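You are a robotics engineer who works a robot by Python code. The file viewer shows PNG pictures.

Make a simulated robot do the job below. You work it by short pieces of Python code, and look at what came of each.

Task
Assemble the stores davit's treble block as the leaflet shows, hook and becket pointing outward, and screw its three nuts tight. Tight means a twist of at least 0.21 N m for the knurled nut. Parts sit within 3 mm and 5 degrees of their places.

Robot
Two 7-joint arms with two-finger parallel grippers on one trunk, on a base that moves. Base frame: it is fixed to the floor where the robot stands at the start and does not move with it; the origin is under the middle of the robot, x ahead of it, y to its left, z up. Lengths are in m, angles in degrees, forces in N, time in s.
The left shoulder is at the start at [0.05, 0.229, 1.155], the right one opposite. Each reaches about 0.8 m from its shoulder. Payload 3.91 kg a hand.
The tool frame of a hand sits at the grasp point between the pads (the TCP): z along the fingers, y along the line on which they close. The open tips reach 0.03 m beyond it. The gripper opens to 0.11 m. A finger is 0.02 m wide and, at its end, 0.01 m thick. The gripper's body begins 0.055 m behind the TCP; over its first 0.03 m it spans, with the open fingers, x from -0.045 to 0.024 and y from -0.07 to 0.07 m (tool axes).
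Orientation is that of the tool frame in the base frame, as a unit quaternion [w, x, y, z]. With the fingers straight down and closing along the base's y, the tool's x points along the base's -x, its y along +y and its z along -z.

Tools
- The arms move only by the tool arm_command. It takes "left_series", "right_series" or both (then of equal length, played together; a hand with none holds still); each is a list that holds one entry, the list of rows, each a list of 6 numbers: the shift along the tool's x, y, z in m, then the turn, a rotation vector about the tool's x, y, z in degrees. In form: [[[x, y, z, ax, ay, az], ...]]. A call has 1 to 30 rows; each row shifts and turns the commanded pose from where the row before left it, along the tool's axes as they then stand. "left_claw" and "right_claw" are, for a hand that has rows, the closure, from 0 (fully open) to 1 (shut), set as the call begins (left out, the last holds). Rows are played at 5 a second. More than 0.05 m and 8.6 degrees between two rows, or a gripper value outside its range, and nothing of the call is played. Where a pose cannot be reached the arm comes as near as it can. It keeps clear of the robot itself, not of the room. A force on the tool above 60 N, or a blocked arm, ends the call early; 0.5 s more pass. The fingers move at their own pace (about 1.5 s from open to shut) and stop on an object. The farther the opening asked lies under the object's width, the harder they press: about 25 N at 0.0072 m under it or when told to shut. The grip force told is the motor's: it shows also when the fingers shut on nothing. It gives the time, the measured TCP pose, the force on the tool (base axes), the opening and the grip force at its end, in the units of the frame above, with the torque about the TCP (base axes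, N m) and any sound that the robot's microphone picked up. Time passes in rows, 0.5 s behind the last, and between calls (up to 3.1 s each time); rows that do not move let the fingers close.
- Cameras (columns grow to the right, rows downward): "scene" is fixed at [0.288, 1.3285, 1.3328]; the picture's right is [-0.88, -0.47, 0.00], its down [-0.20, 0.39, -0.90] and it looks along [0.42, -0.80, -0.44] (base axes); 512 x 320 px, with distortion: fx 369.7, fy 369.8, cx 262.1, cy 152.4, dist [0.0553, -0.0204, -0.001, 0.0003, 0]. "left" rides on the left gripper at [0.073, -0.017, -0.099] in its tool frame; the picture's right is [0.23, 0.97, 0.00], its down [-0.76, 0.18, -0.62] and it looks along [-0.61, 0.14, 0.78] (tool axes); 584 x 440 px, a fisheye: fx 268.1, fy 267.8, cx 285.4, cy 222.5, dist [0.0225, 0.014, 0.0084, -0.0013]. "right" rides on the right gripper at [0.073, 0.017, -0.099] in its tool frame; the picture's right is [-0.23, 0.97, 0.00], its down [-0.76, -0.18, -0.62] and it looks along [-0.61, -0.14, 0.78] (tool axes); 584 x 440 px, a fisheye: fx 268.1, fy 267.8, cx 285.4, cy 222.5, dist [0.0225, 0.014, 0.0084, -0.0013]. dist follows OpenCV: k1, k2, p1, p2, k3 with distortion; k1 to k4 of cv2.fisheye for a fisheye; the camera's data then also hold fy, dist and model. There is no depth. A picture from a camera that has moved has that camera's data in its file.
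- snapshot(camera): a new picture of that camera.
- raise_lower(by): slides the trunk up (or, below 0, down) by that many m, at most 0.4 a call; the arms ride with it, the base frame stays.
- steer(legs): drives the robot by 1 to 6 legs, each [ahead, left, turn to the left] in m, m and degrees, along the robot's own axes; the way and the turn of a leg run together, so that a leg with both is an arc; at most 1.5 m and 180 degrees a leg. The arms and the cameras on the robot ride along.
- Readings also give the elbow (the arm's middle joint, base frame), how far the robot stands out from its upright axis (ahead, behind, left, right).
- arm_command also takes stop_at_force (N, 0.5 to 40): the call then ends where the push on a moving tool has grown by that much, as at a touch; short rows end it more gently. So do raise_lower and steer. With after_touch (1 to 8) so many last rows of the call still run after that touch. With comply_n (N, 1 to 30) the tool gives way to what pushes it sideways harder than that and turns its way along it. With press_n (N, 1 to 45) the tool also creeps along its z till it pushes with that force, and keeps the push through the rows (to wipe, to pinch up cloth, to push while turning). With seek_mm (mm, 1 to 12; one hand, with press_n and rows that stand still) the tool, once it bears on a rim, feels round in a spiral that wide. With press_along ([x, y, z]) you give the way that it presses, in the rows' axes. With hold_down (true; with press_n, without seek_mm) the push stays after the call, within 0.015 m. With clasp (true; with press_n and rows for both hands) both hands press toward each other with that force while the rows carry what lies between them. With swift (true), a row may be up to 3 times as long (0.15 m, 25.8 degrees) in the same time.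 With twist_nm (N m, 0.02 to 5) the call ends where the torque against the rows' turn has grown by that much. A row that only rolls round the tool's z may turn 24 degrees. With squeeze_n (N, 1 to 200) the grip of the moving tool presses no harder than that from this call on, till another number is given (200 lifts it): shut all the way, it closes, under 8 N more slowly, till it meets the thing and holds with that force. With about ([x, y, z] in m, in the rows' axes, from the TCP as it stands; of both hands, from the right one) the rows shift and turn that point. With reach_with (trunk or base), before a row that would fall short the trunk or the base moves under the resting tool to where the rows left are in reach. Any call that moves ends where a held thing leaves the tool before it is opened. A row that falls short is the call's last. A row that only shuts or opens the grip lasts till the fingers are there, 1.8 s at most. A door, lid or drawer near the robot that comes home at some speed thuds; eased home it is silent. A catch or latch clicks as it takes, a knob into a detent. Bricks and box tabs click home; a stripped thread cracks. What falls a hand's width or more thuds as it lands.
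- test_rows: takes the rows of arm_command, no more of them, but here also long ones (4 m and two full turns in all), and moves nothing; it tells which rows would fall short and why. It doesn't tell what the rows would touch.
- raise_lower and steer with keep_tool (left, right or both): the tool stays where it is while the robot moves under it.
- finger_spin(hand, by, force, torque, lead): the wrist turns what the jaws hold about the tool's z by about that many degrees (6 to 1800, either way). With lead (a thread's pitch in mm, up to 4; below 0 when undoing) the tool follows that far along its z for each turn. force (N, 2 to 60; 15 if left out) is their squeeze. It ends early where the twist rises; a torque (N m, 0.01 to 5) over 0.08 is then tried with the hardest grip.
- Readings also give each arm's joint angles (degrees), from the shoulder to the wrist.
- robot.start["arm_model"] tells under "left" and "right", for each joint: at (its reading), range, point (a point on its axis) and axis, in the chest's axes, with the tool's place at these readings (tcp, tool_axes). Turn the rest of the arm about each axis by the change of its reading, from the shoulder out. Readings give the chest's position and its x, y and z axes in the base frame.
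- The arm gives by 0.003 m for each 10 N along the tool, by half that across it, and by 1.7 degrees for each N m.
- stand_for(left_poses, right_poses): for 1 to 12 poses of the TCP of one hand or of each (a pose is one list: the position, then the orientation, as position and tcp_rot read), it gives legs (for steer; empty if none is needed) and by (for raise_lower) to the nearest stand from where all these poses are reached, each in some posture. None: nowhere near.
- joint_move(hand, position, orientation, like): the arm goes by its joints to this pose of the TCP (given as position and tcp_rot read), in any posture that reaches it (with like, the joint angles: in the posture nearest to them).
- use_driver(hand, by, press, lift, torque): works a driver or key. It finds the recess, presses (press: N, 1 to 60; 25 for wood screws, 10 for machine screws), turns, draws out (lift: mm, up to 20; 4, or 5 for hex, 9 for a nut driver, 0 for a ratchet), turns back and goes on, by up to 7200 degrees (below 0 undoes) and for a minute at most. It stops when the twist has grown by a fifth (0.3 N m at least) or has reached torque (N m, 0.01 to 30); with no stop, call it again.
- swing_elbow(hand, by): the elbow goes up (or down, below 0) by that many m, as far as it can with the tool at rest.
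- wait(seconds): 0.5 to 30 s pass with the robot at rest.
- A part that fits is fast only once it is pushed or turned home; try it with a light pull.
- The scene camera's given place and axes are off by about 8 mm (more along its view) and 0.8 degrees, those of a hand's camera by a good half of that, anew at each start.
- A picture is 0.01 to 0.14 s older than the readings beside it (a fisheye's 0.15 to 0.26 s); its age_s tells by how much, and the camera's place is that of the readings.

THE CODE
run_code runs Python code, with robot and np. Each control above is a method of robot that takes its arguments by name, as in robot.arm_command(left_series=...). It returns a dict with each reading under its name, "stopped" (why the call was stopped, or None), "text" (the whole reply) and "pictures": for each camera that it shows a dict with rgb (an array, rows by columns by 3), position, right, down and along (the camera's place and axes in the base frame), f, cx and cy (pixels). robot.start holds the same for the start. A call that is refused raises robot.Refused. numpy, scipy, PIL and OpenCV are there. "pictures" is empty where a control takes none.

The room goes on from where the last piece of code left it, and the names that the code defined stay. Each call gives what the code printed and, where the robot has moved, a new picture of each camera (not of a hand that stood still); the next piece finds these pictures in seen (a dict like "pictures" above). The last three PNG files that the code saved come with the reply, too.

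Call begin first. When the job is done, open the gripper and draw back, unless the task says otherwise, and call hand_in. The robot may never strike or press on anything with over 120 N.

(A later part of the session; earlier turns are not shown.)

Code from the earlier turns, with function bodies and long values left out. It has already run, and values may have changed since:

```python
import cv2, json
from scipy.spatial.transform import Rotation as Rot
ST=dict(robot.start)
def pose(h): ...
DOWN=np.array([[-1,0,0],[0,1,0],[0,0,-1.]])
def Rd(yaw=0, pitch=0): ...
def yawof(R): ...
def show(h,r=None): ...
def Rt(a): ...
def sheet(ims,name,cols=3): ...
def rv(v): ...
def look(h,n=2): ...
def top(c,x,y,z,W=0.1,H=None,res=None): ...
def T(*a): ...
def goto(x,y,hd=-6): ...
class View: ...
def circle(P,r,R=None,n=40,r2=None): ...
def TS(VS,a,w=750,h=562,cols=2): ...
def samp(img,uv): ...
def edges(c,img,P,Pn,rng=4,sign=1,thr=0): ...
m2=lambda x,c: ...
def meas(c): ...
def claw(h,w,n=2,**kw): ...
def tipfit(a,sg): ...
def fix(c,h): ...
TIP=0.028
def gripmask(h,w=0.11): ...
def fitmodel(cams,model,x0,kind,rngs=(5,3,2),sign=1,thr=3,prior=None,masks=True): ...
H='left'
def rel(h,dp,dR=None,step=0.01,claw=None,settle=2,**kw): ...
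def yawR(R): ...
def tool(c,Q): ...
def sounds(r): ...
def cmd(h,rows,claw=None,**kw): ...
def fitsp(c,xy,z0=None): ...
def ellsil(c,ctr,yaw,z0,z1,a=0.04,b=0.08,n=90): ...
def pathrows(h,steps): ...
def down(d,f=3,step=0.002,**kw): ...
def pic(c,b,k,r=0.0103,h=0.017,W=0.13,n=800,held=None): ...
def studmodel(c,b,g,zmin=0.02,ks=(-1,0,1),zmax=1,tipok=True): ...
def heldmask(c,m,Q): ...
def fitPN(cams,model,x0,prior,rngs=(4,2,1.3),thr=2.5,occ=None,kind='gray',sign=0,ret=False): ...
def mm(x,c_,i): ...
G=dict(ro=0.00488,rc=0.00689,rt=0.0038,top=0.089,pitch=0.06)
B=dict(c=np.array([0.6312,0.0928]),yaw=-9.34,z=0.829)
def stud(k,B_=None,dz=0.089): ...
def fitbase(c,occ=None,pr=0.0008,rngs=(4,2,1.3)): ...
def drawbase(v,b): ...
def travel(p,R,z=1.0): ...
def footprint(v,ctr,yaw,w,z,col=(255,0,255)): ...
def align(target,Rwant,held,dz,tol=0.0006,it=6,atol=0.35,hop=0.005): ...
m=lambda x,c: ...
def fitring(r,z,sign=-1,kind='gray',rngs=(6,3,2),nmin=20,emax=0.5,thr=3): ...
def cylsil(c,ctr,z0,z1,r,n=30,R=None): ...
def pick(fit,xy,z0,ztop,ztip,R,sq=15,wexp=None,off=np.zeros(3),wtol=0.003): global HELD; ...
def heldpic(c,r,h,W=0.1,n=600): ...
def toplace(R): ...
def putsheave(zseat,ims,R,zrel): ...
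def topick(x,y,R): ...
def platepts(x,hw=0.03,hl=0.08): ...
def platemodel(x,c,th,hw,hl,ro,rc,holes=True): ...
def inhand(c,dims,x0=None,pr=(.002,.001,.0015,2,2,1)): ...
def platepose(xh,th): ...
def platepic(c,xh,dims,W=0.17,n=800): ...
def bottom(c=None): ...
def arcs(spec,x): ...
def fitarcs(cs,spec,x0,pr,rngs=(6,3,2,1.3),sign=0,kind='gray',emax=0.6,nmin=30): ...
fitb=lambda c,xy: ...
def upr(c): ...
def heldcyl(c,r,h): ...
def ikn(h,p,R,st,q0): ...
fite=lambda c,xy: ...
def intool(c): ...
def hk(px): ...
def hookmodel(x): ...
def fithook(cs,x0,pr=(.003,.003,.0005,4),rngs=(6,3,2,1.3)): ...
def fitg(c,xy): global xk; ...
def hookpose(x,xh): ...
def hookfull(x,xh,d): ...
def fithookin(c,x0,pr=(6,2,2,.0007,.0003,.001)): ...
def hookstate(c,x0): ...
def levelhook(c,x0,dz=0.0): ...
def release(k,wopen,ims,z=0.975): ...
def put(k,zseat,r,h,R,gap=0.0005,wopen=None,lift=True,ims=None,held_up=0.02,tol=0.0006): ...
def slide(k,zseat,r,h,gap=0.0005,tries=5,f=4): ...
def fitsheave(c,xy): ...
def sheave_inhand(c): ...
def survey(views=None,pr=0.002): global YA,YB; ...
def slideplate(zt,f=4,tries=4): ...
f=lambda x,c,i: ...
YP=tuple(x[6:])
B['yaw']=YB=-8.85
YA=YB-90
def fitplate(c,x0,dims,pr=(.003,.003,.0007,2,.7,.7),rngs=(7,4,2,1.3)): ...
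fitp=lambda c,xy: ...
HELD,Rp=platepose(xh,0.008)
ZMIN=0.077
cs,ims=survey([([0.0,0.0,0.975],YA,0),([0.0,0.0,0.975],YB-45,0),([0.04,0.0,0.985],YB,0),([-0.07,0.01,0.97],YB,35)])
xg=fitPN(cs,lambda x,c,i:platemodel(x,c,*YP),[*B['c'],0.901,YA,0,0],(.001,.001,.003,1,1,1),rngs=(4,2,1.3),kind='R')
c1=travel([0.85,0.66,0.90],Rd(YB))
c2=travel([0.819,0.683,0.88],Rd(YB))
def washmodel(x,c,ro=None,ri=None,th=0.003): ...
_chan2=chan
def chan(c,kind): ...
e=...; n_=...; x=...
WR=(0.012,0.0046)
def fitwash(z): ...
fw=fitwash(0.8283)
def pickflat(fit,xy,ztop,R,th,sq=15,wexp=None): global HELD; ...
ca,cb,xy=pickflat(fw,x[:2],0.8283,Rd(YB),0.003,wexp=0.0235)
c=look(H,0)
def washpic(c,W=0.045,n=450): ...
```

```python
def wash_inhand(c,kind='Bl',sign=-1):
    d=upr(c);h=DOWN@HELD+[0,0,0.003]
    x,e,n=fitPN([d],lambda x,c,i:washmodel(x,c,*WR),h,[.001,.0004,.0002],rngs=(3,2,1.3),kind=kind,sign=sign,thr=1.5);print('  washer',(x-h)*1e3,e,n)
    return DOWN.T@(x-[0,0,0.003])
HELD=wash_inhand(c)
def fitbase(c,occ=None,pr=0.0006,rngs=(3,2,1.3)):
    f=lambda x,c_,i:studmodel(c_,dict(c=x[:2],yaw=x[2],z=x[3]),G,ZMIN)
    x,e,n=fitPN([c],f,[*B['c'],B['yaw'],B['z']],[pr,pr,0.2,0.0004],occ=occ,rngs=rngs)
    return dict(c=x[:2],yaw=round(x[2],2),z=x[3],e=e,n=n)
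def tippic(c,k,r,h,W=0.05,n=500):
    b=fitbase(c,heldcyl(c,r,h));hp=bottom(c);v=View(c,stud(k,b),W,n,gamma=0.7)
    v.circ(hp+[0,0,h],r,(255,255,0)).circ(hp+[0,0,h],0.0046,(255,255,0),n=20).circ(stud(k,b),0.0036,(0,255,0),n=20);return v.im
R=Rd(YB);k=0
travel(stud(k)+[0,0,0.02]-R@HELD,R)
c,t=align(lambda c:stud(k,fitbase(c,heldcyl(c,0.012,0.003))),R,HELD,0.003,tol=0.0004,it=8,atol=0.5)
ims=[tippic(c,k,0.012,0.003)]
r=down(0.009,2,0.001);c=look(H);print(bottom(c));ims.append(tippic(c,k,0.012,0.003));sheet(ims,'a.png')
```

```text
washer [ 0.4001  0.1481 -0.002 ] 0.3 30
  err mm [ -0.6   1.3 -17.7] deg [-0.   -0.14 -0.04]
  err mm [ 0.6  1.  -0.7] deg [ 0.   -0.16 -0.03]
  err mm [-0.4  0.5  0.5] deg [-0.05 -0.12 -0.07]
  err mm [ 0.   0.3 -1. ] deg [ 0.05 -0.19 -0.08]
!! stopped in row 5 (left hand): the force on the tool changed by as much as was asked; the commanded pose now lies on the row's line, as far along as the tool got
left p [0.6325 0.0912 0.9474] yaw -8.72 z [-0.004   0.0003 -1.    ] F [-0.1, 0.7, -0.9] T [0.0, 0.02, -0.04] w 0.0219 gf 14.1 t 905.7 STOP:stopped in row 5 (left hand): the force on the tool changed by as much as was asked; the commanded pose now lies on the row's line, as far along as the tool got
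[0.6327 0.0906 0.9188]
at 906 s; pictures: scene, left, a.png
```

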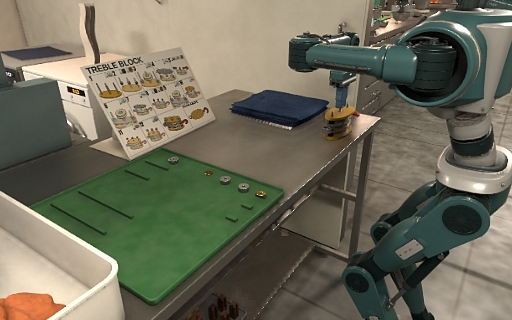

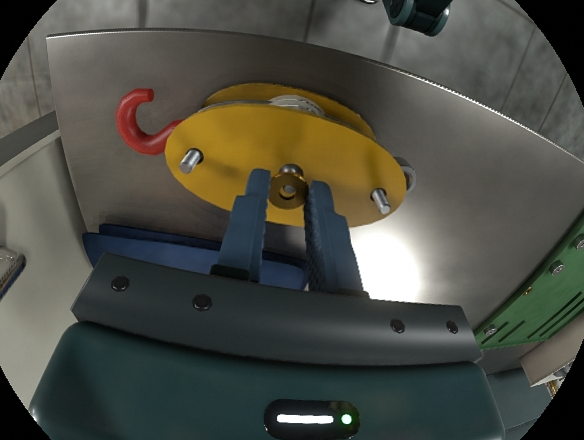

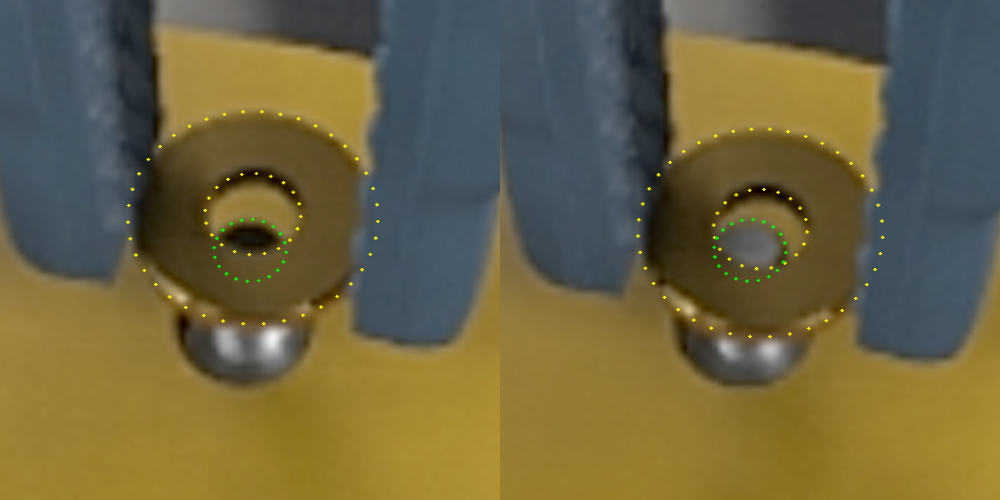

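```python
def thread(k,r,h,depth=0.005,f=2,tries=14,tol=0.00045):
    for i in range(tries):
        c=look(H);t=stud(k,fitbase(c,heldcyl(c,r,h)));e=t-bottom(c);print('  e',(e*1e3).round(2))
        if e[2]>0.0025: return c
        if np.hypot(*e[:2])>tol:
            rel(H,[e[0]*0.75,e[1]*0.75,max(0,e[2]+0.0008)],settle=1)
        else:
            rr=down(depth-min(e[2],0),f,0.001)
            if not rr['stopped']: return look(H)
    raise Exception('not threaded')
c=thread(0,0.012,0.003);print(bottom(c));sheet([tippic(c,0,0.012,0.003)],'a.png')
```

```text
e [-0.44  0.98 -0.58]
  e [ 0.28  0.43 -0.79]
  e [ 0.28  0.43 -0.73]
  e [-0.13 -1.11 -0.55]
  e [-0.2   0.23 -0.23]
left p [0.6323 0.0912 0.9424] yaw -8.72 z [-0.004   0.0003 -1.    ] F [0.1, -0.3, -0.1] T [-0.03, -0.04, 0.0] w 0.0219 gf 13.9 t 912.1 
[0.6324 0.092  0.9136]
at 913 s; pictures: scene, left, a.png
```

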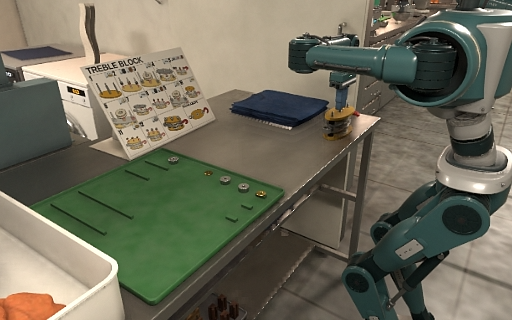

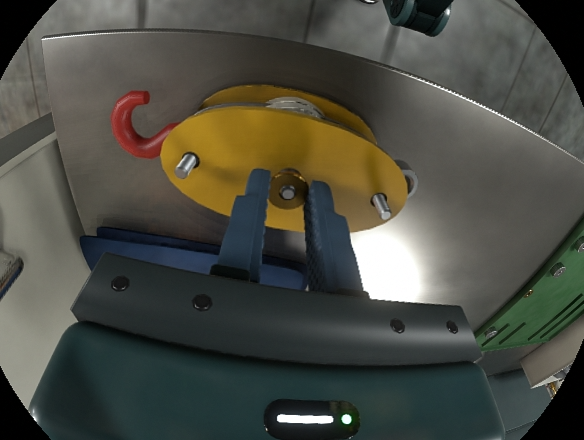

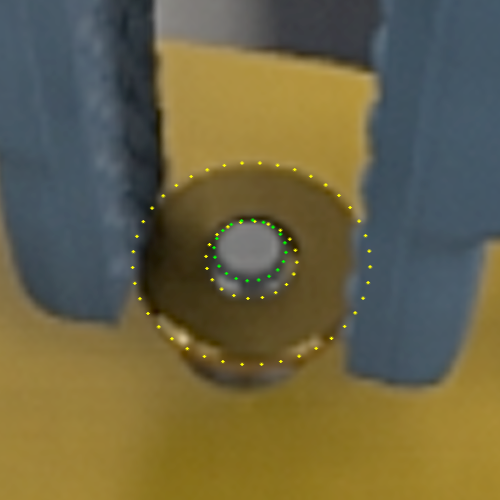

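```python
ims=[];CHEEK=0.9015
c=slide(0,CHEEK,0.012,0.003,gap=0.001,f=3);c=release(0,0.034,ims)
c=travel([0.857,0.576,0.88],Rd(-96));fw=fitwash(0.8283);xy=fw(c,[0.8570,0.5755]);print(xy)
ims.append(footprint(View(c,[*xy,0.828],0.1,480,gamma=0.7).dots(washmodel(np.r_[xy,0.8283],c,*WR)[0]),xy,-96,0.034,0.826).im);sheet(ims,'a.png')
```

```text
!! stopped in row 4 (left hand): the force on the tool changed by as much as was asked; the commanded pose now lies on the row's line, as far along as the tool got
left p [0.6318 0.0924 0.931 ] yaw -8.72 z [-0.004   0.0003 -1.    ] F [-0.9, 0.1, -0.2] T [0.0, 0.0, 0.01] w 0.0219 gf 13.8 t 914.3 STOP:stopped in row 4 (left hand): the force on the tool changed by as much as was asked; the commanded pose now lies on the row's line, as far along as the tool got
over seat mm 0.430965761619273
{'c': array([0.6323, 0.0923]), 'yaw': np.float64(-8.71), 'z': np.float64(0.829406647615183), 'e': 0.21, 'n': 88}
[0.8582 0.5758]
at 925 s; pictures: scene, left, a.png
```

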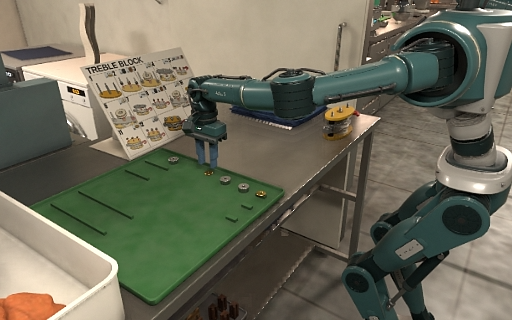

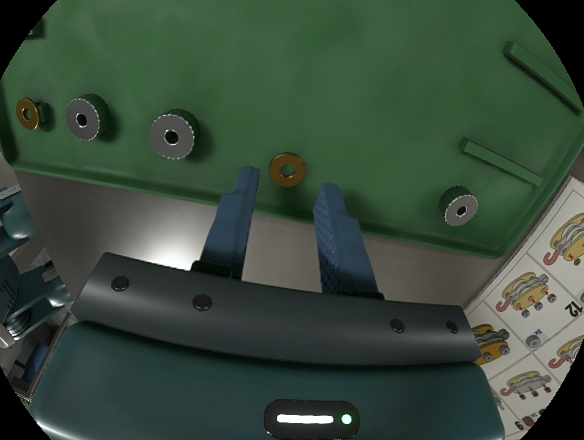

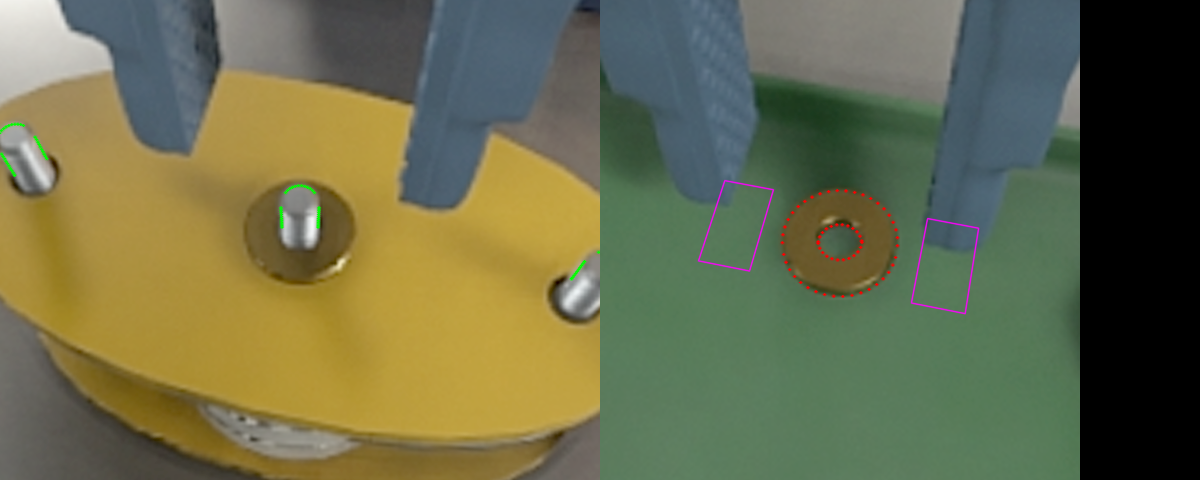

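```python
def putwash(k,ims,R):
    travel(stud(k)+[0,0,0.02]-R@HELD,R)
    c,t=align(lambda c:stud(k,fitbase(c,heldcyl(c,0.012,0.003))),R,HELD,0.002,tol=0.001,it=4,atol=0.5)
    c=thread(k,0.012,0.003);ims.append(tippic(c,k,0.012,0.003,n=400))
    c=slide(k,CHEEK,0.012,0.003,gap=0.001,f=3);return release(k,0.034,ims)
B['c']=np.array([0.6320,0.0919]);ims=[]
try:
    ca,cb,xy=pickflat(fw,xy,0.8283,Rd(-96),0.003,wexp=0.0235)
    rel(H,[0,0,0.02],step=0.005);c=look(H,0);HELD=wash_inhand(c);ims.append(washpic(c,n=400))
    c=putwash(-1,ims,Rd(YB))
finally: sheet(ims,'a.png')
```

```text
err mm [ -0.4  -0.5 -19.5] deg [-0.11 -0.08  0.07]
  err mm [ 2.7 -0.4  1.4] deg [-0.08 -0.1   0.05]
  err mm [-1.2 -0.4 -0.3] deg [-0.13 -0.04  0.03]
  err mm [ 0.3 -1.7  1.1] deg [-0.13  0.02  0.04]
  err mm [-0.7  1.  -0.4] deg [-0.12 -0.01  0.03]
!! stopped in row 11 (left hand): the force on the tool changed by as much as was asked; the commanded pose now lies on the row's line, as far along as the tool got
left p [0.8598 0.5738 0.854 ] yaw -96.00 z [ 0.0001  0.0028 -1.    ] F [-0.4, 0.1, -0.5] T [-0.01, 0.01, -0.01] w 0.0338 gf 0.0 t 931.9 STOP:stopped in row 11 (left hand): the force on the tool changed by as much as was asked; the commanded pose now lies on the row's line, as far along as the tool got
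tips 0.8259714157581235 [0.32, -0.18, 0.26]
in hand [ 1.6095 -1.8627 28.6735]
left p [0.8597 0.574  0.854 ] yaw -96.00 z [ 0.0001  0.0028 -1.    ] F [-0.8, 0.5, -0.5] T [-0.02, 0.02, 0.01] w 0.0217 gf 14.7 t 934.9 
  washer [-1.0329 -0.0136 -0.0608] 0.42 35
  err mm [ -0.3   0.7 -18.2] deg [ 0.23 -0.2   0.07]
  err mm [ 0.2 -1.4  0.1] deg [ 0.18 -0.24  0.09]
  err mm [-0.4 -0.5 -0.2] deg [ 0.21 -0.27  0.09]
  e [ 0.03 -0.38 -2.19]
left p [0.6258 0.0315 0.9429] yaw -8.83 z [-0.0043 -0.0037 -1.    ] F [-1.1, -0.7, 0.7] T [0.04, 0.01, 0.01] w 0.0217 gf 14.7 t 947.7 
left p [0.6255 0.0317 0.9303] yaw -8.83 z [-0.0043 -0.0037 -1.    ] F [-0.3, 0.0, 0.8] T [0.01, 0.0, 0.01] w 0.0217 gf 14.6 t 949.4 
over seat mm -0.14673190216163423
{'c': array([0.6325, 0.0926]), 'yaw': np.float64(-8.61), 'z': np.float64(0.8294149542794188), 'e': 0.24, 'n': 88}
at 953 s; pictures: scene, left, a.png
```

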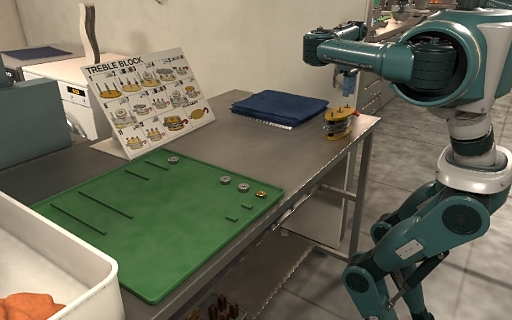

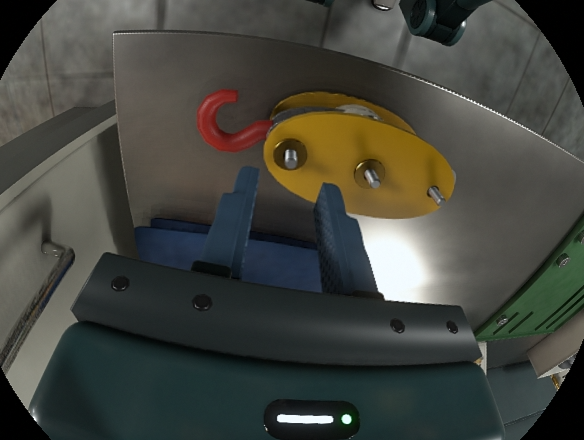

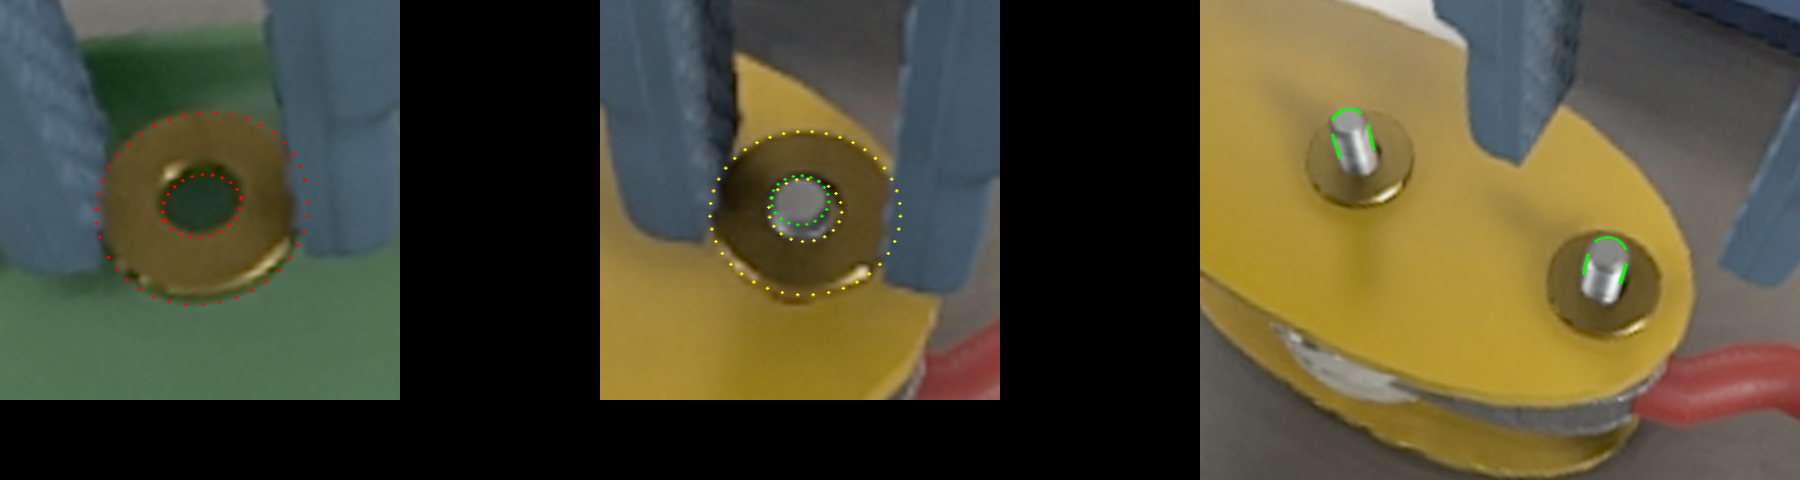

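```python
c1=travel([0.71,0.60,0.90],Rd(-6));c2=travel([0.669,0.612,0.89],Rd(-6))
x,e,n_=fitPN([c1,c2],lambda x,c,i:washmodel(x,c,*WR),[0.669,0.6125,0.836],[.003,.003,.002],rngs=(7,4,2,1.3),kind='Bl',sign=-1,thr=1.5);print(x,e,n_)
sheet([footprint(View(c,x[:3],0.08,450,gamma=0.7).dots(washmodel(x,c,*WR)[0]),x,-6,0.034,0.832).im for c in(c1,c2)],'a.png')
```

```text
[0.6689 0.6133 0.8374] 0.41 88
at 961 s; pictures: scene, left, a.png
```

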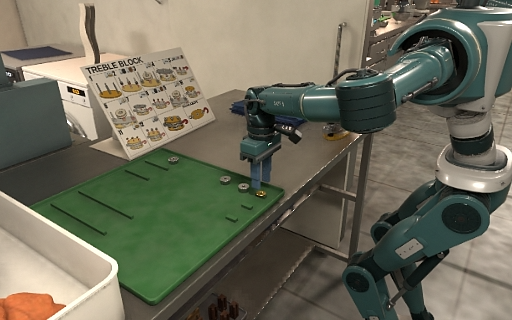

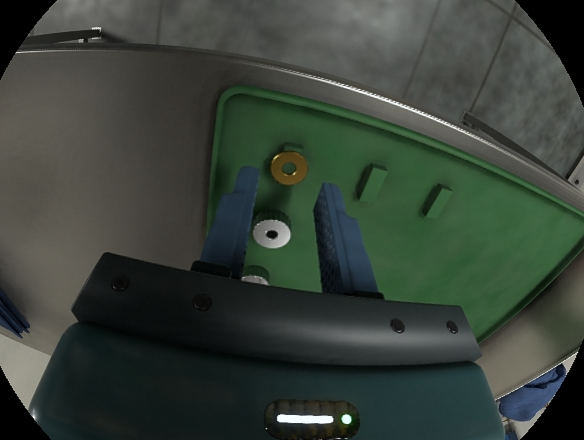

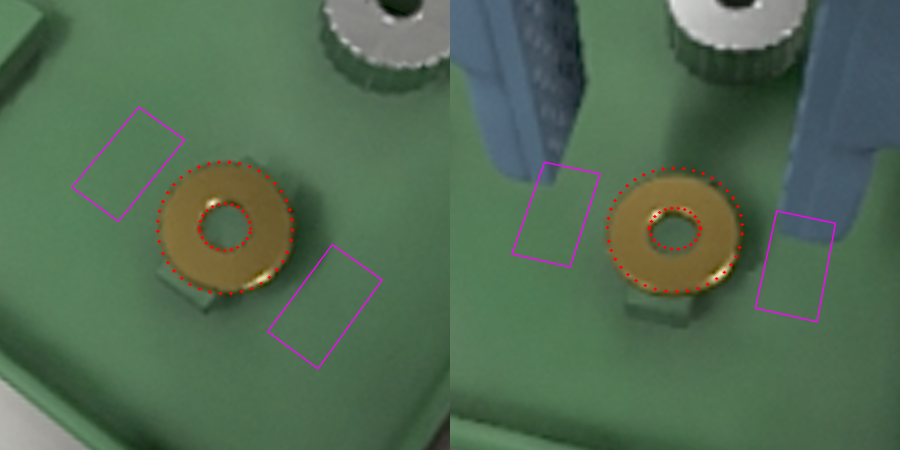

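```python
fw=fitwash(0.8363);ims=[]
try:
    ca,cb,xy=pick(fw,x[:2],0.8333,0.8363,0.8318,Rd(-6),wexp=0.023)
    rel(H,[0,0,0.02],step=0.005);c=look(H,0);HELD=wash_inhand(c);ims.append(washpic(c,n=400))
    R=Rd(YB);k=1;travel(stud(k)+[0,0,0.02]-R@HELD,R)
    c,t=align(lambda c:stud(k,fitbase(c,heldcyl(c,0.012,0.003))),R,HELD,0.002,tol=0.001,it=4,atol=0.5)
    c=thread(k,0.012,0.003);ims.append(tippic(c,k,0.012,0.003,n=400))
    c=slide(k,CHEEK,0.012,0.003,gap=0.0025,f=3);c=release(k,0.034,ims)
finally: sheet(ims,'a.png')
```

```text
err mm [ -0.8   1.5 -19.3] deg [-0.18 -0.06 -0.1 ]
  err mm [ 0.6 -0.8 -0.6] deg [0.17 0.11 0.19]
  err mm [-0.3 -0.5 -0.4] deg [0.17 0.12 0.2 ]
left p [0.6689 0.6149 0.8597] yaw -6.19 z [ 0.0018 -0.0041 -1.    ] F [0.4, 0.1, -0.4] T [0.02, 0.03, 0.02] w 0.0338 gf 0.0 t 965.5 
in hand [-0.9111 -1.3377 25.6873]
left p [0.6685 0.615  0.8594] yaw -6.19 z [ 0.0018 -0.0041 -1.    ] F [-0.6, -0.1, 0.5] T [0.01, -0.01, 0.0] w 0.0232 gf 13.7 t 968.6 
  washer [ 0.4655 -0.2114 -0.0137] 0.41 30
  err mm [  0.1  -0.1 -18.7] deg [-0.03  0.12  0.09]
  err mm [-1.2 -0.   1.3] deg [-0.02  0.09  0.07]
  err mm [-0.1  0.2 -0.5] deg [0.   0.14 0.04]
  e [-0.12 -0.02 -2.38]
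!! stopped in row 7 (left hand): the force on the tool changed by as much as was asked; the commanded pose now lies on the row's line, as far along as the tool got
left p [0.639  0.1509 0.9442] yaw -8.83 z [ 0.0002  0.002  -1.    ] F [1.1, 0.4, 0.0] T [-0.01, 0.02, -0.04] w 0.0232 gf 14.3 t 980.6 STOP:stopped in row 7 (left hand): the force on the tool changed by as much as was asked; the commanded pose now lies on the row's line, as far along as the tool got
  e [ 0.43  0.17 -0.2 ]
  e [ 0.54  0.08 -1.32]
  e [-0.73  0.15 -0.61]
  e [-0.77 -0.01 -0.63]
  e [ 0.26  0.42 -0.77]
  e [ 0.82 -0.49 -0.87]
  e [-0.69 -0.05 -0.66]
  e [-0.59  0.03 -0.66]
  e [-0.26 -0.85 -1.67]
  e [ 0.16  0.41 -1.8 ]
!! stopped in row 4 (left hand): the force on the tool changed by as much as was asked; the commanded pose now lies on the row's line, as far along as the tool got
left p [0.6397 0.1518 0.9439] yaw -8.83 z [ 0.0002  0.002  -1.    ] F [-0.3, -0.3, 0.0] T [-0.01, 0.01, 0.0] w 0.0232 gf 14.0 t 991.6 STOP:stopped in row 4 (left hand): the force on the tool changed by as much as was asked; the commanded pose now lies on the row's line, as far along as the tool got
  e [ 1.46 -0.34 -0.49]
  e [-0.    0.16 -0.06]
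left p [0.64   0.1508 0.9386] yaw -8.72 z [ 0.002  -0.0002 -1.    ] F [-0.2, -0.4, 0.2] T [0.0, 0.04, -0.01] w 0.0232 gf 14.1 t 994.7 
left p [0.6399 0.1506 0.9313] yaw -8.72 z [ 0.002  -0.0002 -1.    ] F [0.9, 0.0, 0.7] T [-0.02, 0.0, 0.0] w 0.0232 gf 14.1 t 996.3 
over seat mm 3.5073664280936834
{'c': array([0.633 , 0.0927]), 'yaw': np.float64(-8.78), 'z': np.float64(0.8295367730820807), 'e': 0.3, 'n': 87}
at 1000 s; pictures: scene, left, a.png
```

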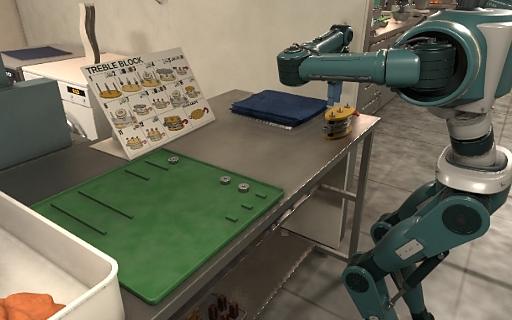

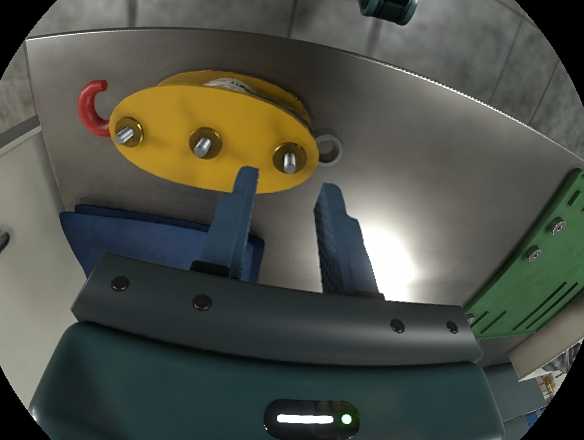

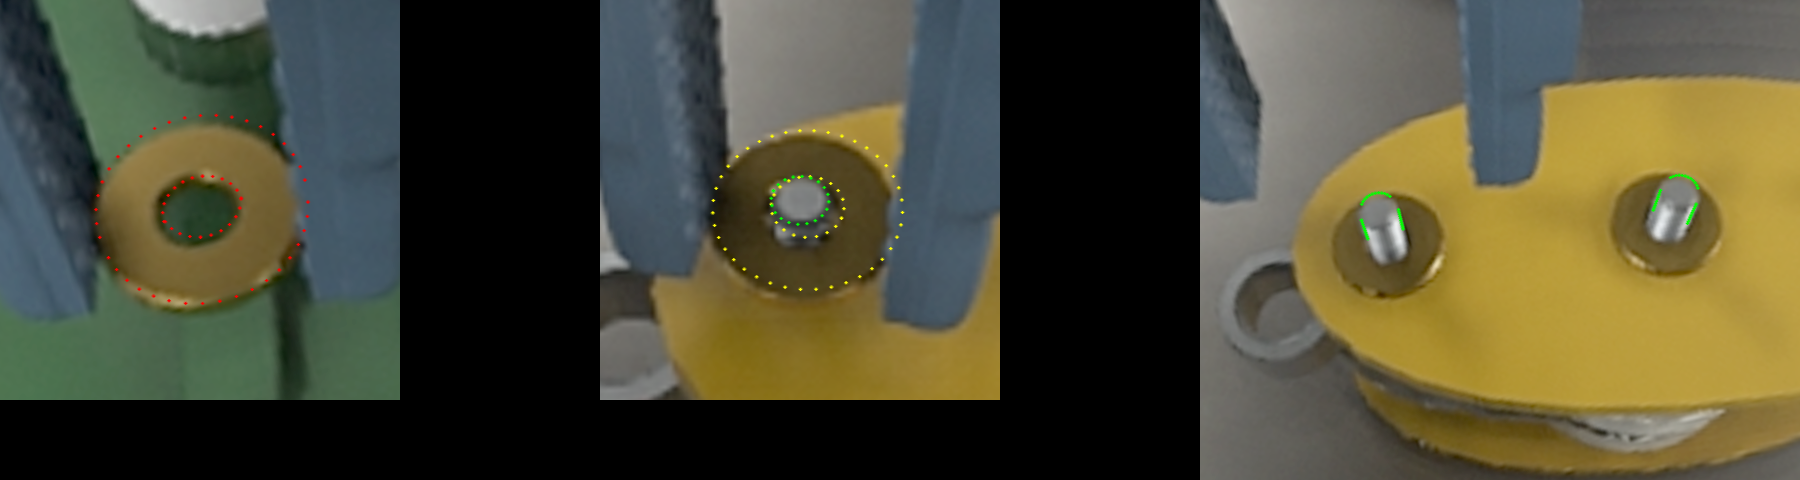

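```python
claw(H,0.11,1);cs,ims=survey();B['z']=0.8293
claw(H,0.044,1);travel([0.68,0.3,1.0],Rd(-96))
c1=travel([0.788,0.55,0.91],Rd(-96));c2=travel([0.788,0.596,0.893],Rd(-96))
NUT=lambda ro,ri:[(0,0,-0.0002,ro,0,351,40,1),(0,0,-0.0008,ri,0,345,24,-1)]
x,e,n_=fitPN([c1,c2],lambda x,c,i:arcs(NUT(x[3],x[4]),[*x[:3],0]),[0.788,0.596,0.8375,0.015,0.0038],[.003,.003,.002,.001,.001],rngs=(7,4,2,1.3),kind='R',sign=1);print(x,e,n_)
sheet([View(c,x[:3]-[0,0,0.004],0.05,550,gamma=0.7).dots(arcs(NUT(x[3],x[4]),[*x[:3],0])[0]).dots(cylsil(c,x,0.8253,x[2],x[3])[:30],(0,255,255)).im for c in(c1,c2)],'a.png')
```

```text
survey [ 0.6323  0.0921 -9.0846  0.829 ] 0.29 228 [ 0.  -0.   0.   0.   0.1 -0.1 -0.1 -0.1  0. ]
[0.7869 0.596  0.8376 0.0145 0.0041] 0.27 102
at 1026 s; pictures: scene, left, a.png
```

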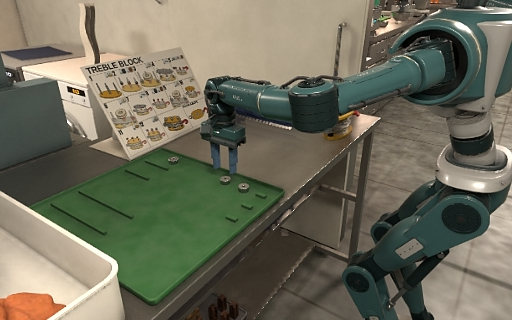

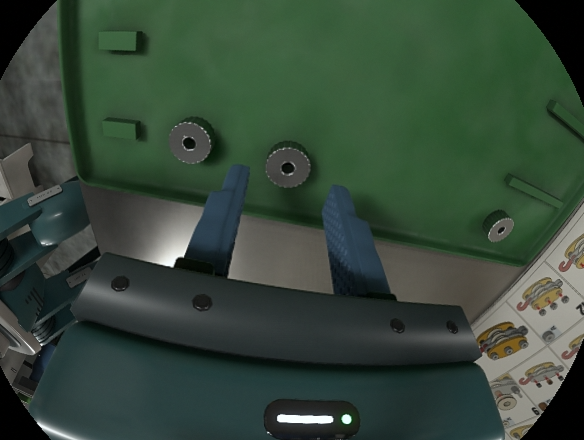

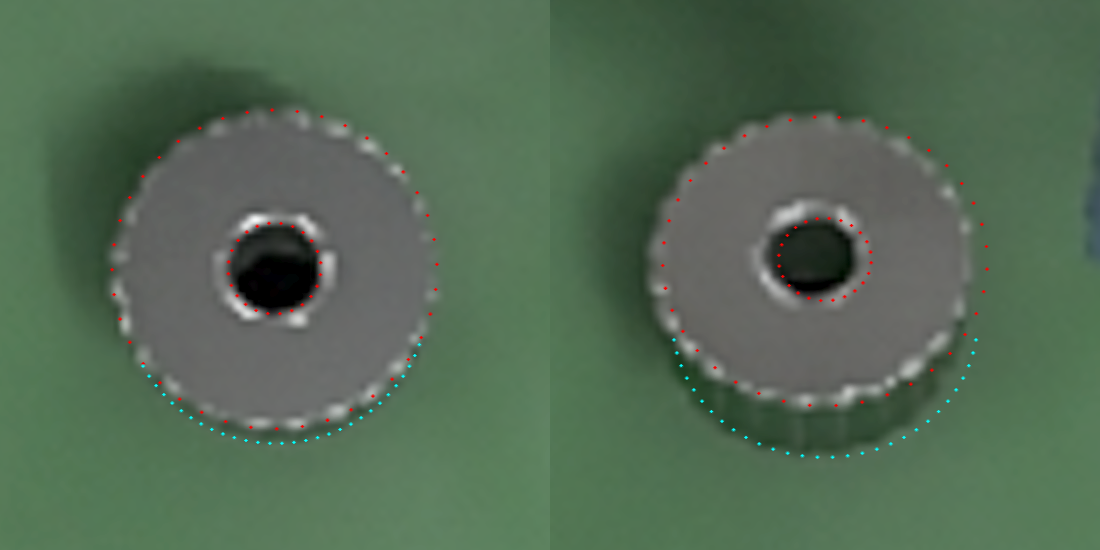

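```python
NS=NUT(0.0145,0.0041);NH=0.012
def fitnut(c,xy,z=0.8374):
    x,e,n=fitPN([c],lambda x,c,i:arcs(NS,[*x,z,0]),xy,[.003,.003],rngs=(7,4,2,1.3),kind='R',sign=1);assert n>30 and e<0.6,(x,e,n)
    return x
def nut_inhand(c):
    d=upr(c);h=DOWN@HELD+[0,0,NH]
    x,e,n=fitPN([d],lambda x,c,i:arcs(NS,[*x,0]),h,[.001,.0005,.0002],rngs=(4,2,1.3),kind='R',sign=1);print('  nut',x*1e3,e,n)
    return DOWN.T@(x-[0,0,NH]),View(d,x,0.05,400,gamma=0.7,up=[1,0,0]).dots(arcs(NS,[*x,0])[0]).im
def picknut(xy,R):
    global HELD
    c,t=align(lambda c:np.r_[fitnut(c,xy),0.8374+TIP+0.004],R,np.zeros(3),0,tol=0.001,it=4,atol=0.3);xy=t[:2]
    r=down(c['P'][2]-(0.8277+TIP),3,0.002)
    for i in range(7):
        c=look(H);xy=fitnut(c,xy);q=tool(c,[*xy,0.8374]);print('  off',(q*1e3).round(2))
        if abs(q[0])<0.0003 and abs(q[1])<0.001: break
        e=c['R']@np.array([q[0],q[1],0])*0.7;rel(H,[e[0],e[1],0],settle=1)
    HELD=tool(c,[*xy,0.8374-NH]);HELD[1]=0
    claw(H,0,9,squeeze_n=25);show(H);assert abs(ST[H+'_grip_width']-0.0285)<0.003
    rel(H,[0,0,0.02],step=0.005);c=look(H,0);HELD,im=nut_inhand(c);return im
im=picknut(x[:2],Rd(-96));print(HELD);sheet([im],'a.png')
```

```text
err mm [ -0.2  -0.5 -22.6] deg [ 0.2  -0.27  0.09]
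  err mm [0.4 0.5 1.1] deg [0.02 0.04 0.11]
left p [0.7883 0.5935 0.8567] yaw -96.16 z [ 0.0028 -0.0002 -1.    ] F [-0.2, -0.5, 0.3] T [0.0, 0.01, -0.01] w 0.0446 gf 0.1 t 1028.9 
  off [ 1.24  0.28 18.05]
  off [-0.17  1.02 20.24]
  off [ 0.9  -0.61 19.08]
  off [ 0.82 -0.53 18.97]
  off [ 0.27 -0.25 19.07]
left p [0.7871 0.5954 0.8566] yaw -96.16 z [ 0.  0. -1.] F [0.7, -0.5, -0.6] T [-0.04, 0.02, 0.01] w 0.0273 gf 24.7 t 1036.1 
  nut [ -0.2869   0.2924 -19.0684] 0.12 50
[0.0003 0.0003 0.0311]
at 1038 s; pictures: scene, left, a.png
```

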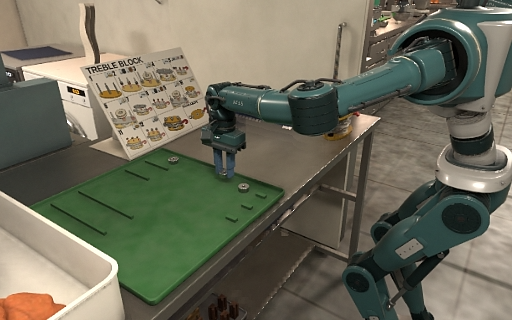

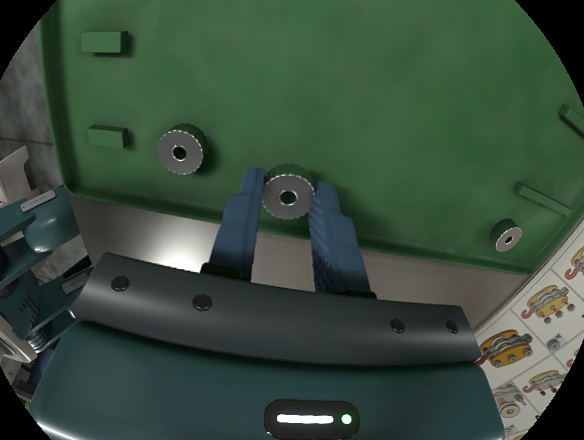

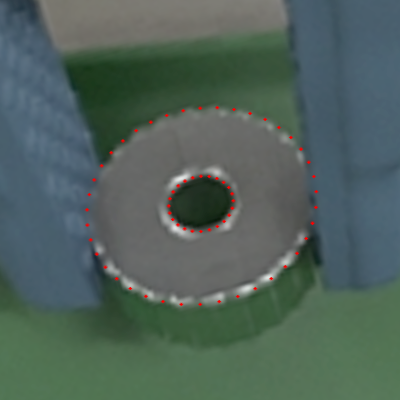

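```python
B['yaw']=YB=-8.85;YA=YB-90
def seatnut(k,R,tries=10,tol=0.0004):
    travel(stud(k)+[0,0,0.02]-R@HELD,R)
    c,t=align(lambda c:stud(k,fitbase(c,heldcyl(c,0.015,NH))),R,HELD,0.002,tol=0.0008,it=5,atol=0.3)
    for i in range(tries):
        c=look(H);t=stud(k,fitbase(c,heldcyl(c,0.015,NH)));e=t-bottom(c);print('  e',(e*1e3).round(2))
        if np.hypot(*e[:2])<tol and e[2]>-0.0015: break
        rel(H,[e[0]*0.7,e[1]*0.7,e[2]+0.0007],settle=1)
    r=down(0.008,3,0.001);c=look(H,3);t=stud(k,fitbase(c,heldcyl(c,0.015,NH)));print('touch: stud-nut',((t-bottom(c))*1e3).round(2),ST[H+'_mean force'])
    return c
c=seatnut(0,Rd(YB+25));print(ST['left_joint angles'])
sheet([pic(c,fitbase(c,heldcyl(c,0.015,NH)),0,0.0145,NH,W=0.16,n=800)],'a.png')
```

```text
err mm [ -0.3  -0.4 -19.5] deg [-0.09  0.04 -0.02]
  err mm [ 0.6  0.  -0.3] deg [-0.12  0.06 -0.01]
  e [ 0.89 -0.2  -2.49]
  e [ 1.68 -0.17 -0.73]
  e [-1.07  0.44 -1.95]
  e [-1.18  0.61 -0.43]
  e [-0.56 -0.5  -0.48]
  e [ 0.72  0.12 -0.15]
  e [ 0.68  0.15 -0.97]
  e [-0.43 -0.19 -0.14]
  e [ 0.21  0.32 -0.76]
left p [0.6336 0.0922 0.9422] yaw 16.21 z [-0.0003  0.002  -1.    ] F [0.1, 0.6, -1.2] T [0.04, 0.03, -0.05] w 0.0272 gf 24.5 t 1056.2 
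touch: stud-nut [-0.11 -0.27  7.76] [-0.14, 0.74, -1.25]
[81.3, 0.3, -85.9, 92.8, 81.4, -94.6, 114.4]
at 1057 s; pictures: scene, left, a.png
```

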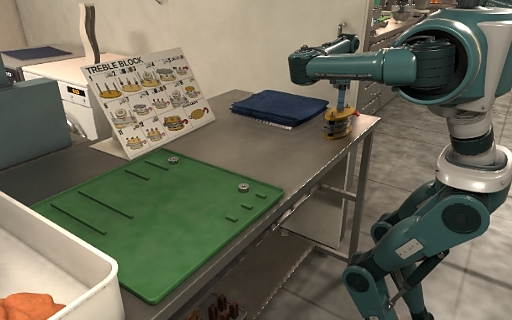

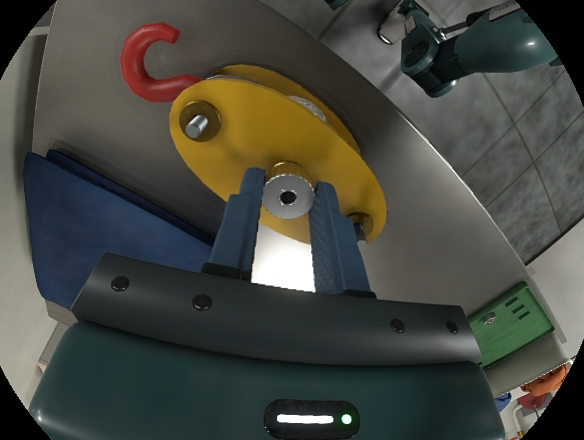

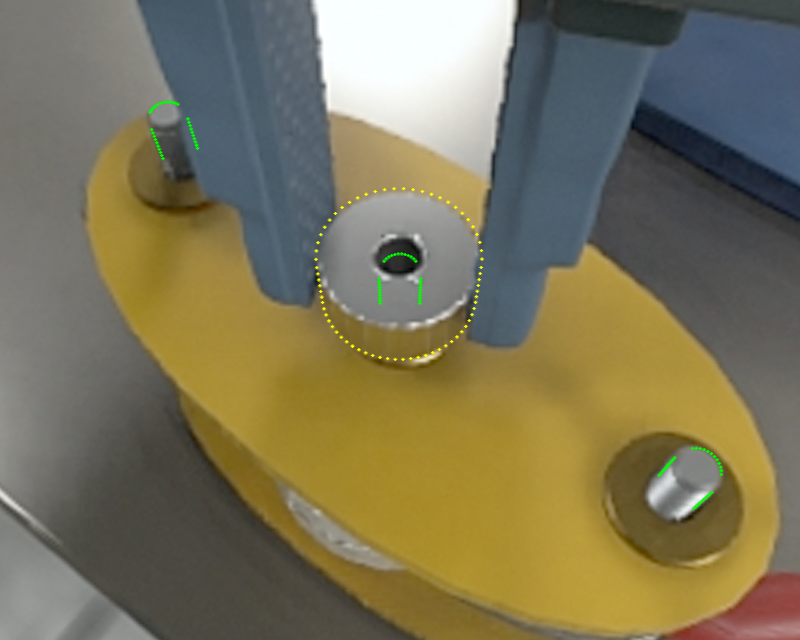

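```python
r=down(0.007,3,0.0007);print(r['text'][-400:]);c=look(H,3);t=stud(0,fitbase(c,heldcyl(c,0.015,NH)));print('stud-nut',((t-bottom(c))*1e3).round(2),ST[H+'_mean force'],bottom(c))
_,im=nut_inhand(c);sheet([im,cv2.resize(seen['scene']['rgb'][90:150,310:370],(400,400),interpolation=cv2.INTER_CUBIC)],'a.png')
```

```text
!! stopped in row 4 (left hand): the force on the tool changed by as much as was asked; the commanded pose now lies on the row's line, as far along as the tool got
left p [0.6336 0.0923 0.9422] yaw 16.21 z [-0.0003  0.002  -1.    ] F [-0.1, -0.6, 0.6] T [0.03, -0.01, 0.02] w 0.0271 gf 25.0 t 1058.1 STOP:stopped in row 4 (left hand): the force on the tool changed by as much as was asked; the commanded pose now lies on the row's line, as far along as the tool got
vel left (down, up): [-0.378, 0.125]
robot x, y, heading: [0.2775, 0.2235, -6.2]
stands out: [0.421, 0.295, 0.295, 0.663]
chest position: [0.2772, 0.2192, 1.1588]
chest axes: [[0.9939, -0.1099, 0.0], [0.1099, 0.9939, 0.0], [0.0, 0.0, 1.0]]
stopped in row 4 (left hand): the force on the tool changed by as much as was asked; the commanded pose now lies on the row's line, as far along as the tool got
stud-nut [-0.23 -0.21  7.77] [-0.48, -0.27, 0.08] [0.6328 0.0925 0.9106]
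  nut [ -0.3194   0.2546 -19.0576] 0.25 39
at 1059 s; pictures: scene, a.png
```

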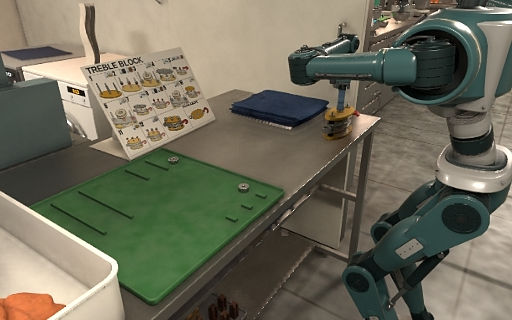

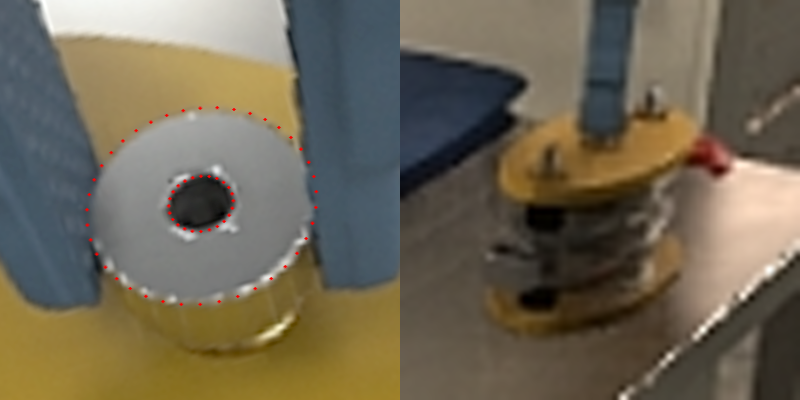

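```python
def roll(deg,per=10,**kw):
    n=int(np.ceil(abs(deg)/per));r=cmd(H,[[0,0,0,0,0,deg/n]]*n,**kw);show(H);return r
r=roll(260,10,press_n=4,twist_nm=0.15);print([l for l in r['text'].split('\n') if not any(k in l for k in('right_','chest','trunk','stands'))])
c=look(H,3);b=fitbase(c,heldcyl(c,0.015,NH));print(bottom(c),b,ST['left_mean force'],ST['left_joint angles'])
_,im=nut_inhand(c);sheet([im],'a.png')
```

```text
left p [0.6322 0.0934 0.9413] yaw 115.83 z [-0.0055 -0.0013 -1.    ] F [-2.9, 1.8, 2.8] T [-0.01, -0.01, 0.04] w 0.0266 gf 25.1 t 1064.5 
['clock: 1064.5', 'left_position: [0.6322, 0.0934, 0.9413]', 'left_tcp_rot: [0.002, 0.847, -0.531, -0.002]', 'left_wrist_force: [-2.9, 1.8, 2.8]', 'left_ft_torque: [-0.01, -0.01, 0.04]', 'left_grip_width: 0.0266', 'left_grip_force: 25.1', 'left_joint angles: [84.9, 0.7, -89.7, 92.9, 85.1, -90.3, -145.7]', 'left_elbow: [0.6596, 0.3899, 1.127]', "left joints allow a turn about the tool's z of: [20.0, -320.0]", 'robot x, y, heading: [0.2775, 0.2235, -6.2]']
[0.6324 0.092  0.9099] {'c': array([0.632 , 0.0919]), 'yaw': np.float64(-8.89), 'z': np.float64(0.8294376790487522), 'e': 0.38, 'n': 31} [-3.47, 0.9, 2.8] [84.9, 0.7, -89.8, 92.9, 85.1, -90.3, -145.8]
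  nut [ -0.2812   0.4371 -19.1   ] 0.45 43
at 1065 s; pictures: scene, left, a.png
```

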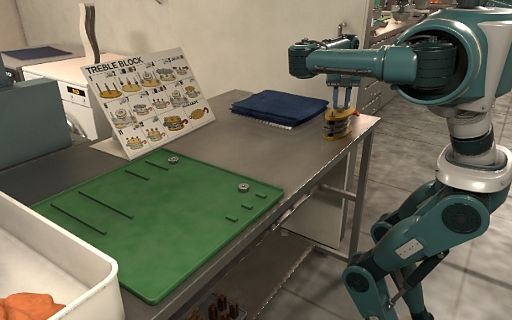

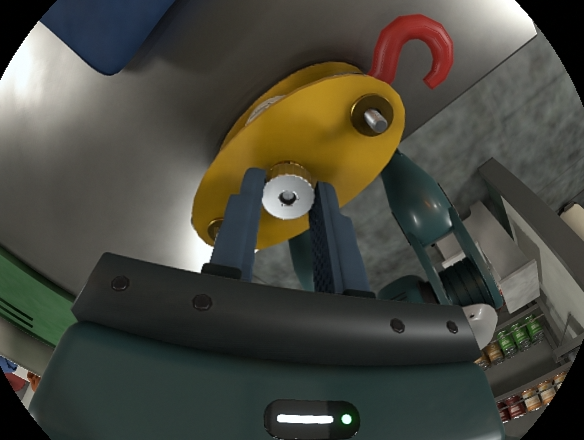

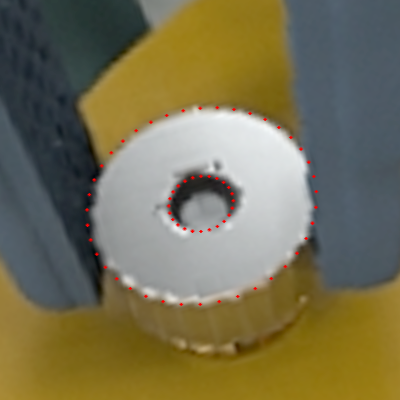

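```python
R=pose(H)[1];r=cmd(H,[[0,0,-0.0005,0,0,0]]*8,stop_at_force=7);show(H)
def nutpos(c,k,zb):
    s=stud(k);x,e,n=fitPN([c],lambda x,c,i:arcs(NS,[*x,0]),[s[0],s[1],zb+NH],[.0015,.0015,.0003],rngs=(5,3,2,1.3),kind='gray',sign=0);return x,e,n
def regrip(k,zb,yaw=35,w=0.038):
    "open, roll back to yaw, centre on the nut (bottom at zb), close"
    claw(H,w,3);j7=ST[H+'_joint angles'][6]
    cur=yawof(pose(H)[1]);want=j7+((yaw-cur)%360);want-=360*(want>172);d=want-j7
    if abs(d)>2: cmd(H,[[0,0,0,0,0,-d/np.ceil(abs(d)/20)]]*int(np.ceil(abs(d)/20)))
    for i in range(5):
        c=look(H);b=fitbase(c,[np.vstack([circle(stud(j)*[1,1,0]+[0,0,0.905],0.016),circle(stud(j)*[1,1,0]+[0,0,0.923],0.016)]) for j in NUTS]);x,e,n=nutpos(c,k,zb)
        err=np.r_[x[:2],zb+0.031]-c['P'];dr=Rot.from_matrix(Rd(yawof(c['R']))@c['R'].T).as_rotvec()
        print('  regrip',(err*1e3).round(2),np.degrees(dr).round(2),'nut',x,e,n)
        if np.hypot(*err[:2])<0.0005 and abs(err[2])<0.001 and np.degrees(np.linalg.norm(dr))<0.5: break
        rel(H,err*0.7,rv(dr*0.7) if np.degrees(np.linalg.norm(dr))>0.35 else None,settle=1)
    claw(H,0,5,squeeze_n=25);show(H);return c
NUTS=[0]
c=regrip(0,0.9098);print(ST['left_joint angles'])
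r=roll(290,10,press_n=4,twist_nm=0.15);c=look(H,3);print(c['P'],ST['left_mean force'],ST['left_joint angles'])
```

```text
left p [0.6322 0.0934 0.9413] yaw 115.83 z [-0.0028 -0.0006 -1.    ] F [-3.8, 0.1, -4.3] T [0.0, -0.02, -0.02] w 0.0266 gf 24.9 t 1066.9 
  regrip [ 0.31  0.2  -3.04] [ 0.06  0.14 -0.  ] nut [0.6317 0.0923 0.9218] 0.21 56
  regrip [-0.67 -0.4  -0.69] [ 0.03  0.16 -0.  ] nut [0.632  0.0919 0.9218] 0.27 53
  regrip [-0.68 -0.39 -0.74] [ 0.03  0.16 -0.  ] nut [0.6319 0.0919 0.9217] 0.27 53
  regrip [ 0.43  0.38 -0.26] [ 0.02  0.17 -0.  ] nut [0.6323 0.0934 0.9218] 0.33 52
  regrip [-0.43 -0.24  1.03] [ 0.11  0.18 -0.  ] nut [0.6328 0.0916 0.9218] 0.29 52
left p [0.6333 0.0923 0.9406] yaw 35.64 z [ 0.0025 -0.0013 -1.    ] F [-0.2, -0.4, 0.3] T [0.0, -0.02, 0.0] w 0.0278 gf 25.4 t 1078.4 
[75.8, -0.1, -80.8, 93.1, 76.0, -99.6, 132.8]
left p [0.6319 0.0914 0.9397] yaw 105.37 z [ 0. -0. -1.] F [-0.6, 0.8, 3.0] T [-0.02, -0.02, 0.03] w 0.0278 gf 25.3 t 1084.7 
[0.6324 0.0915 0.9399] [0.16, -0.36, 3.4] [83.9, 0.6, -89.0, 92.9, 84.0, -91.2, -156.1]
at 1085 s; pictures: scene, left
```

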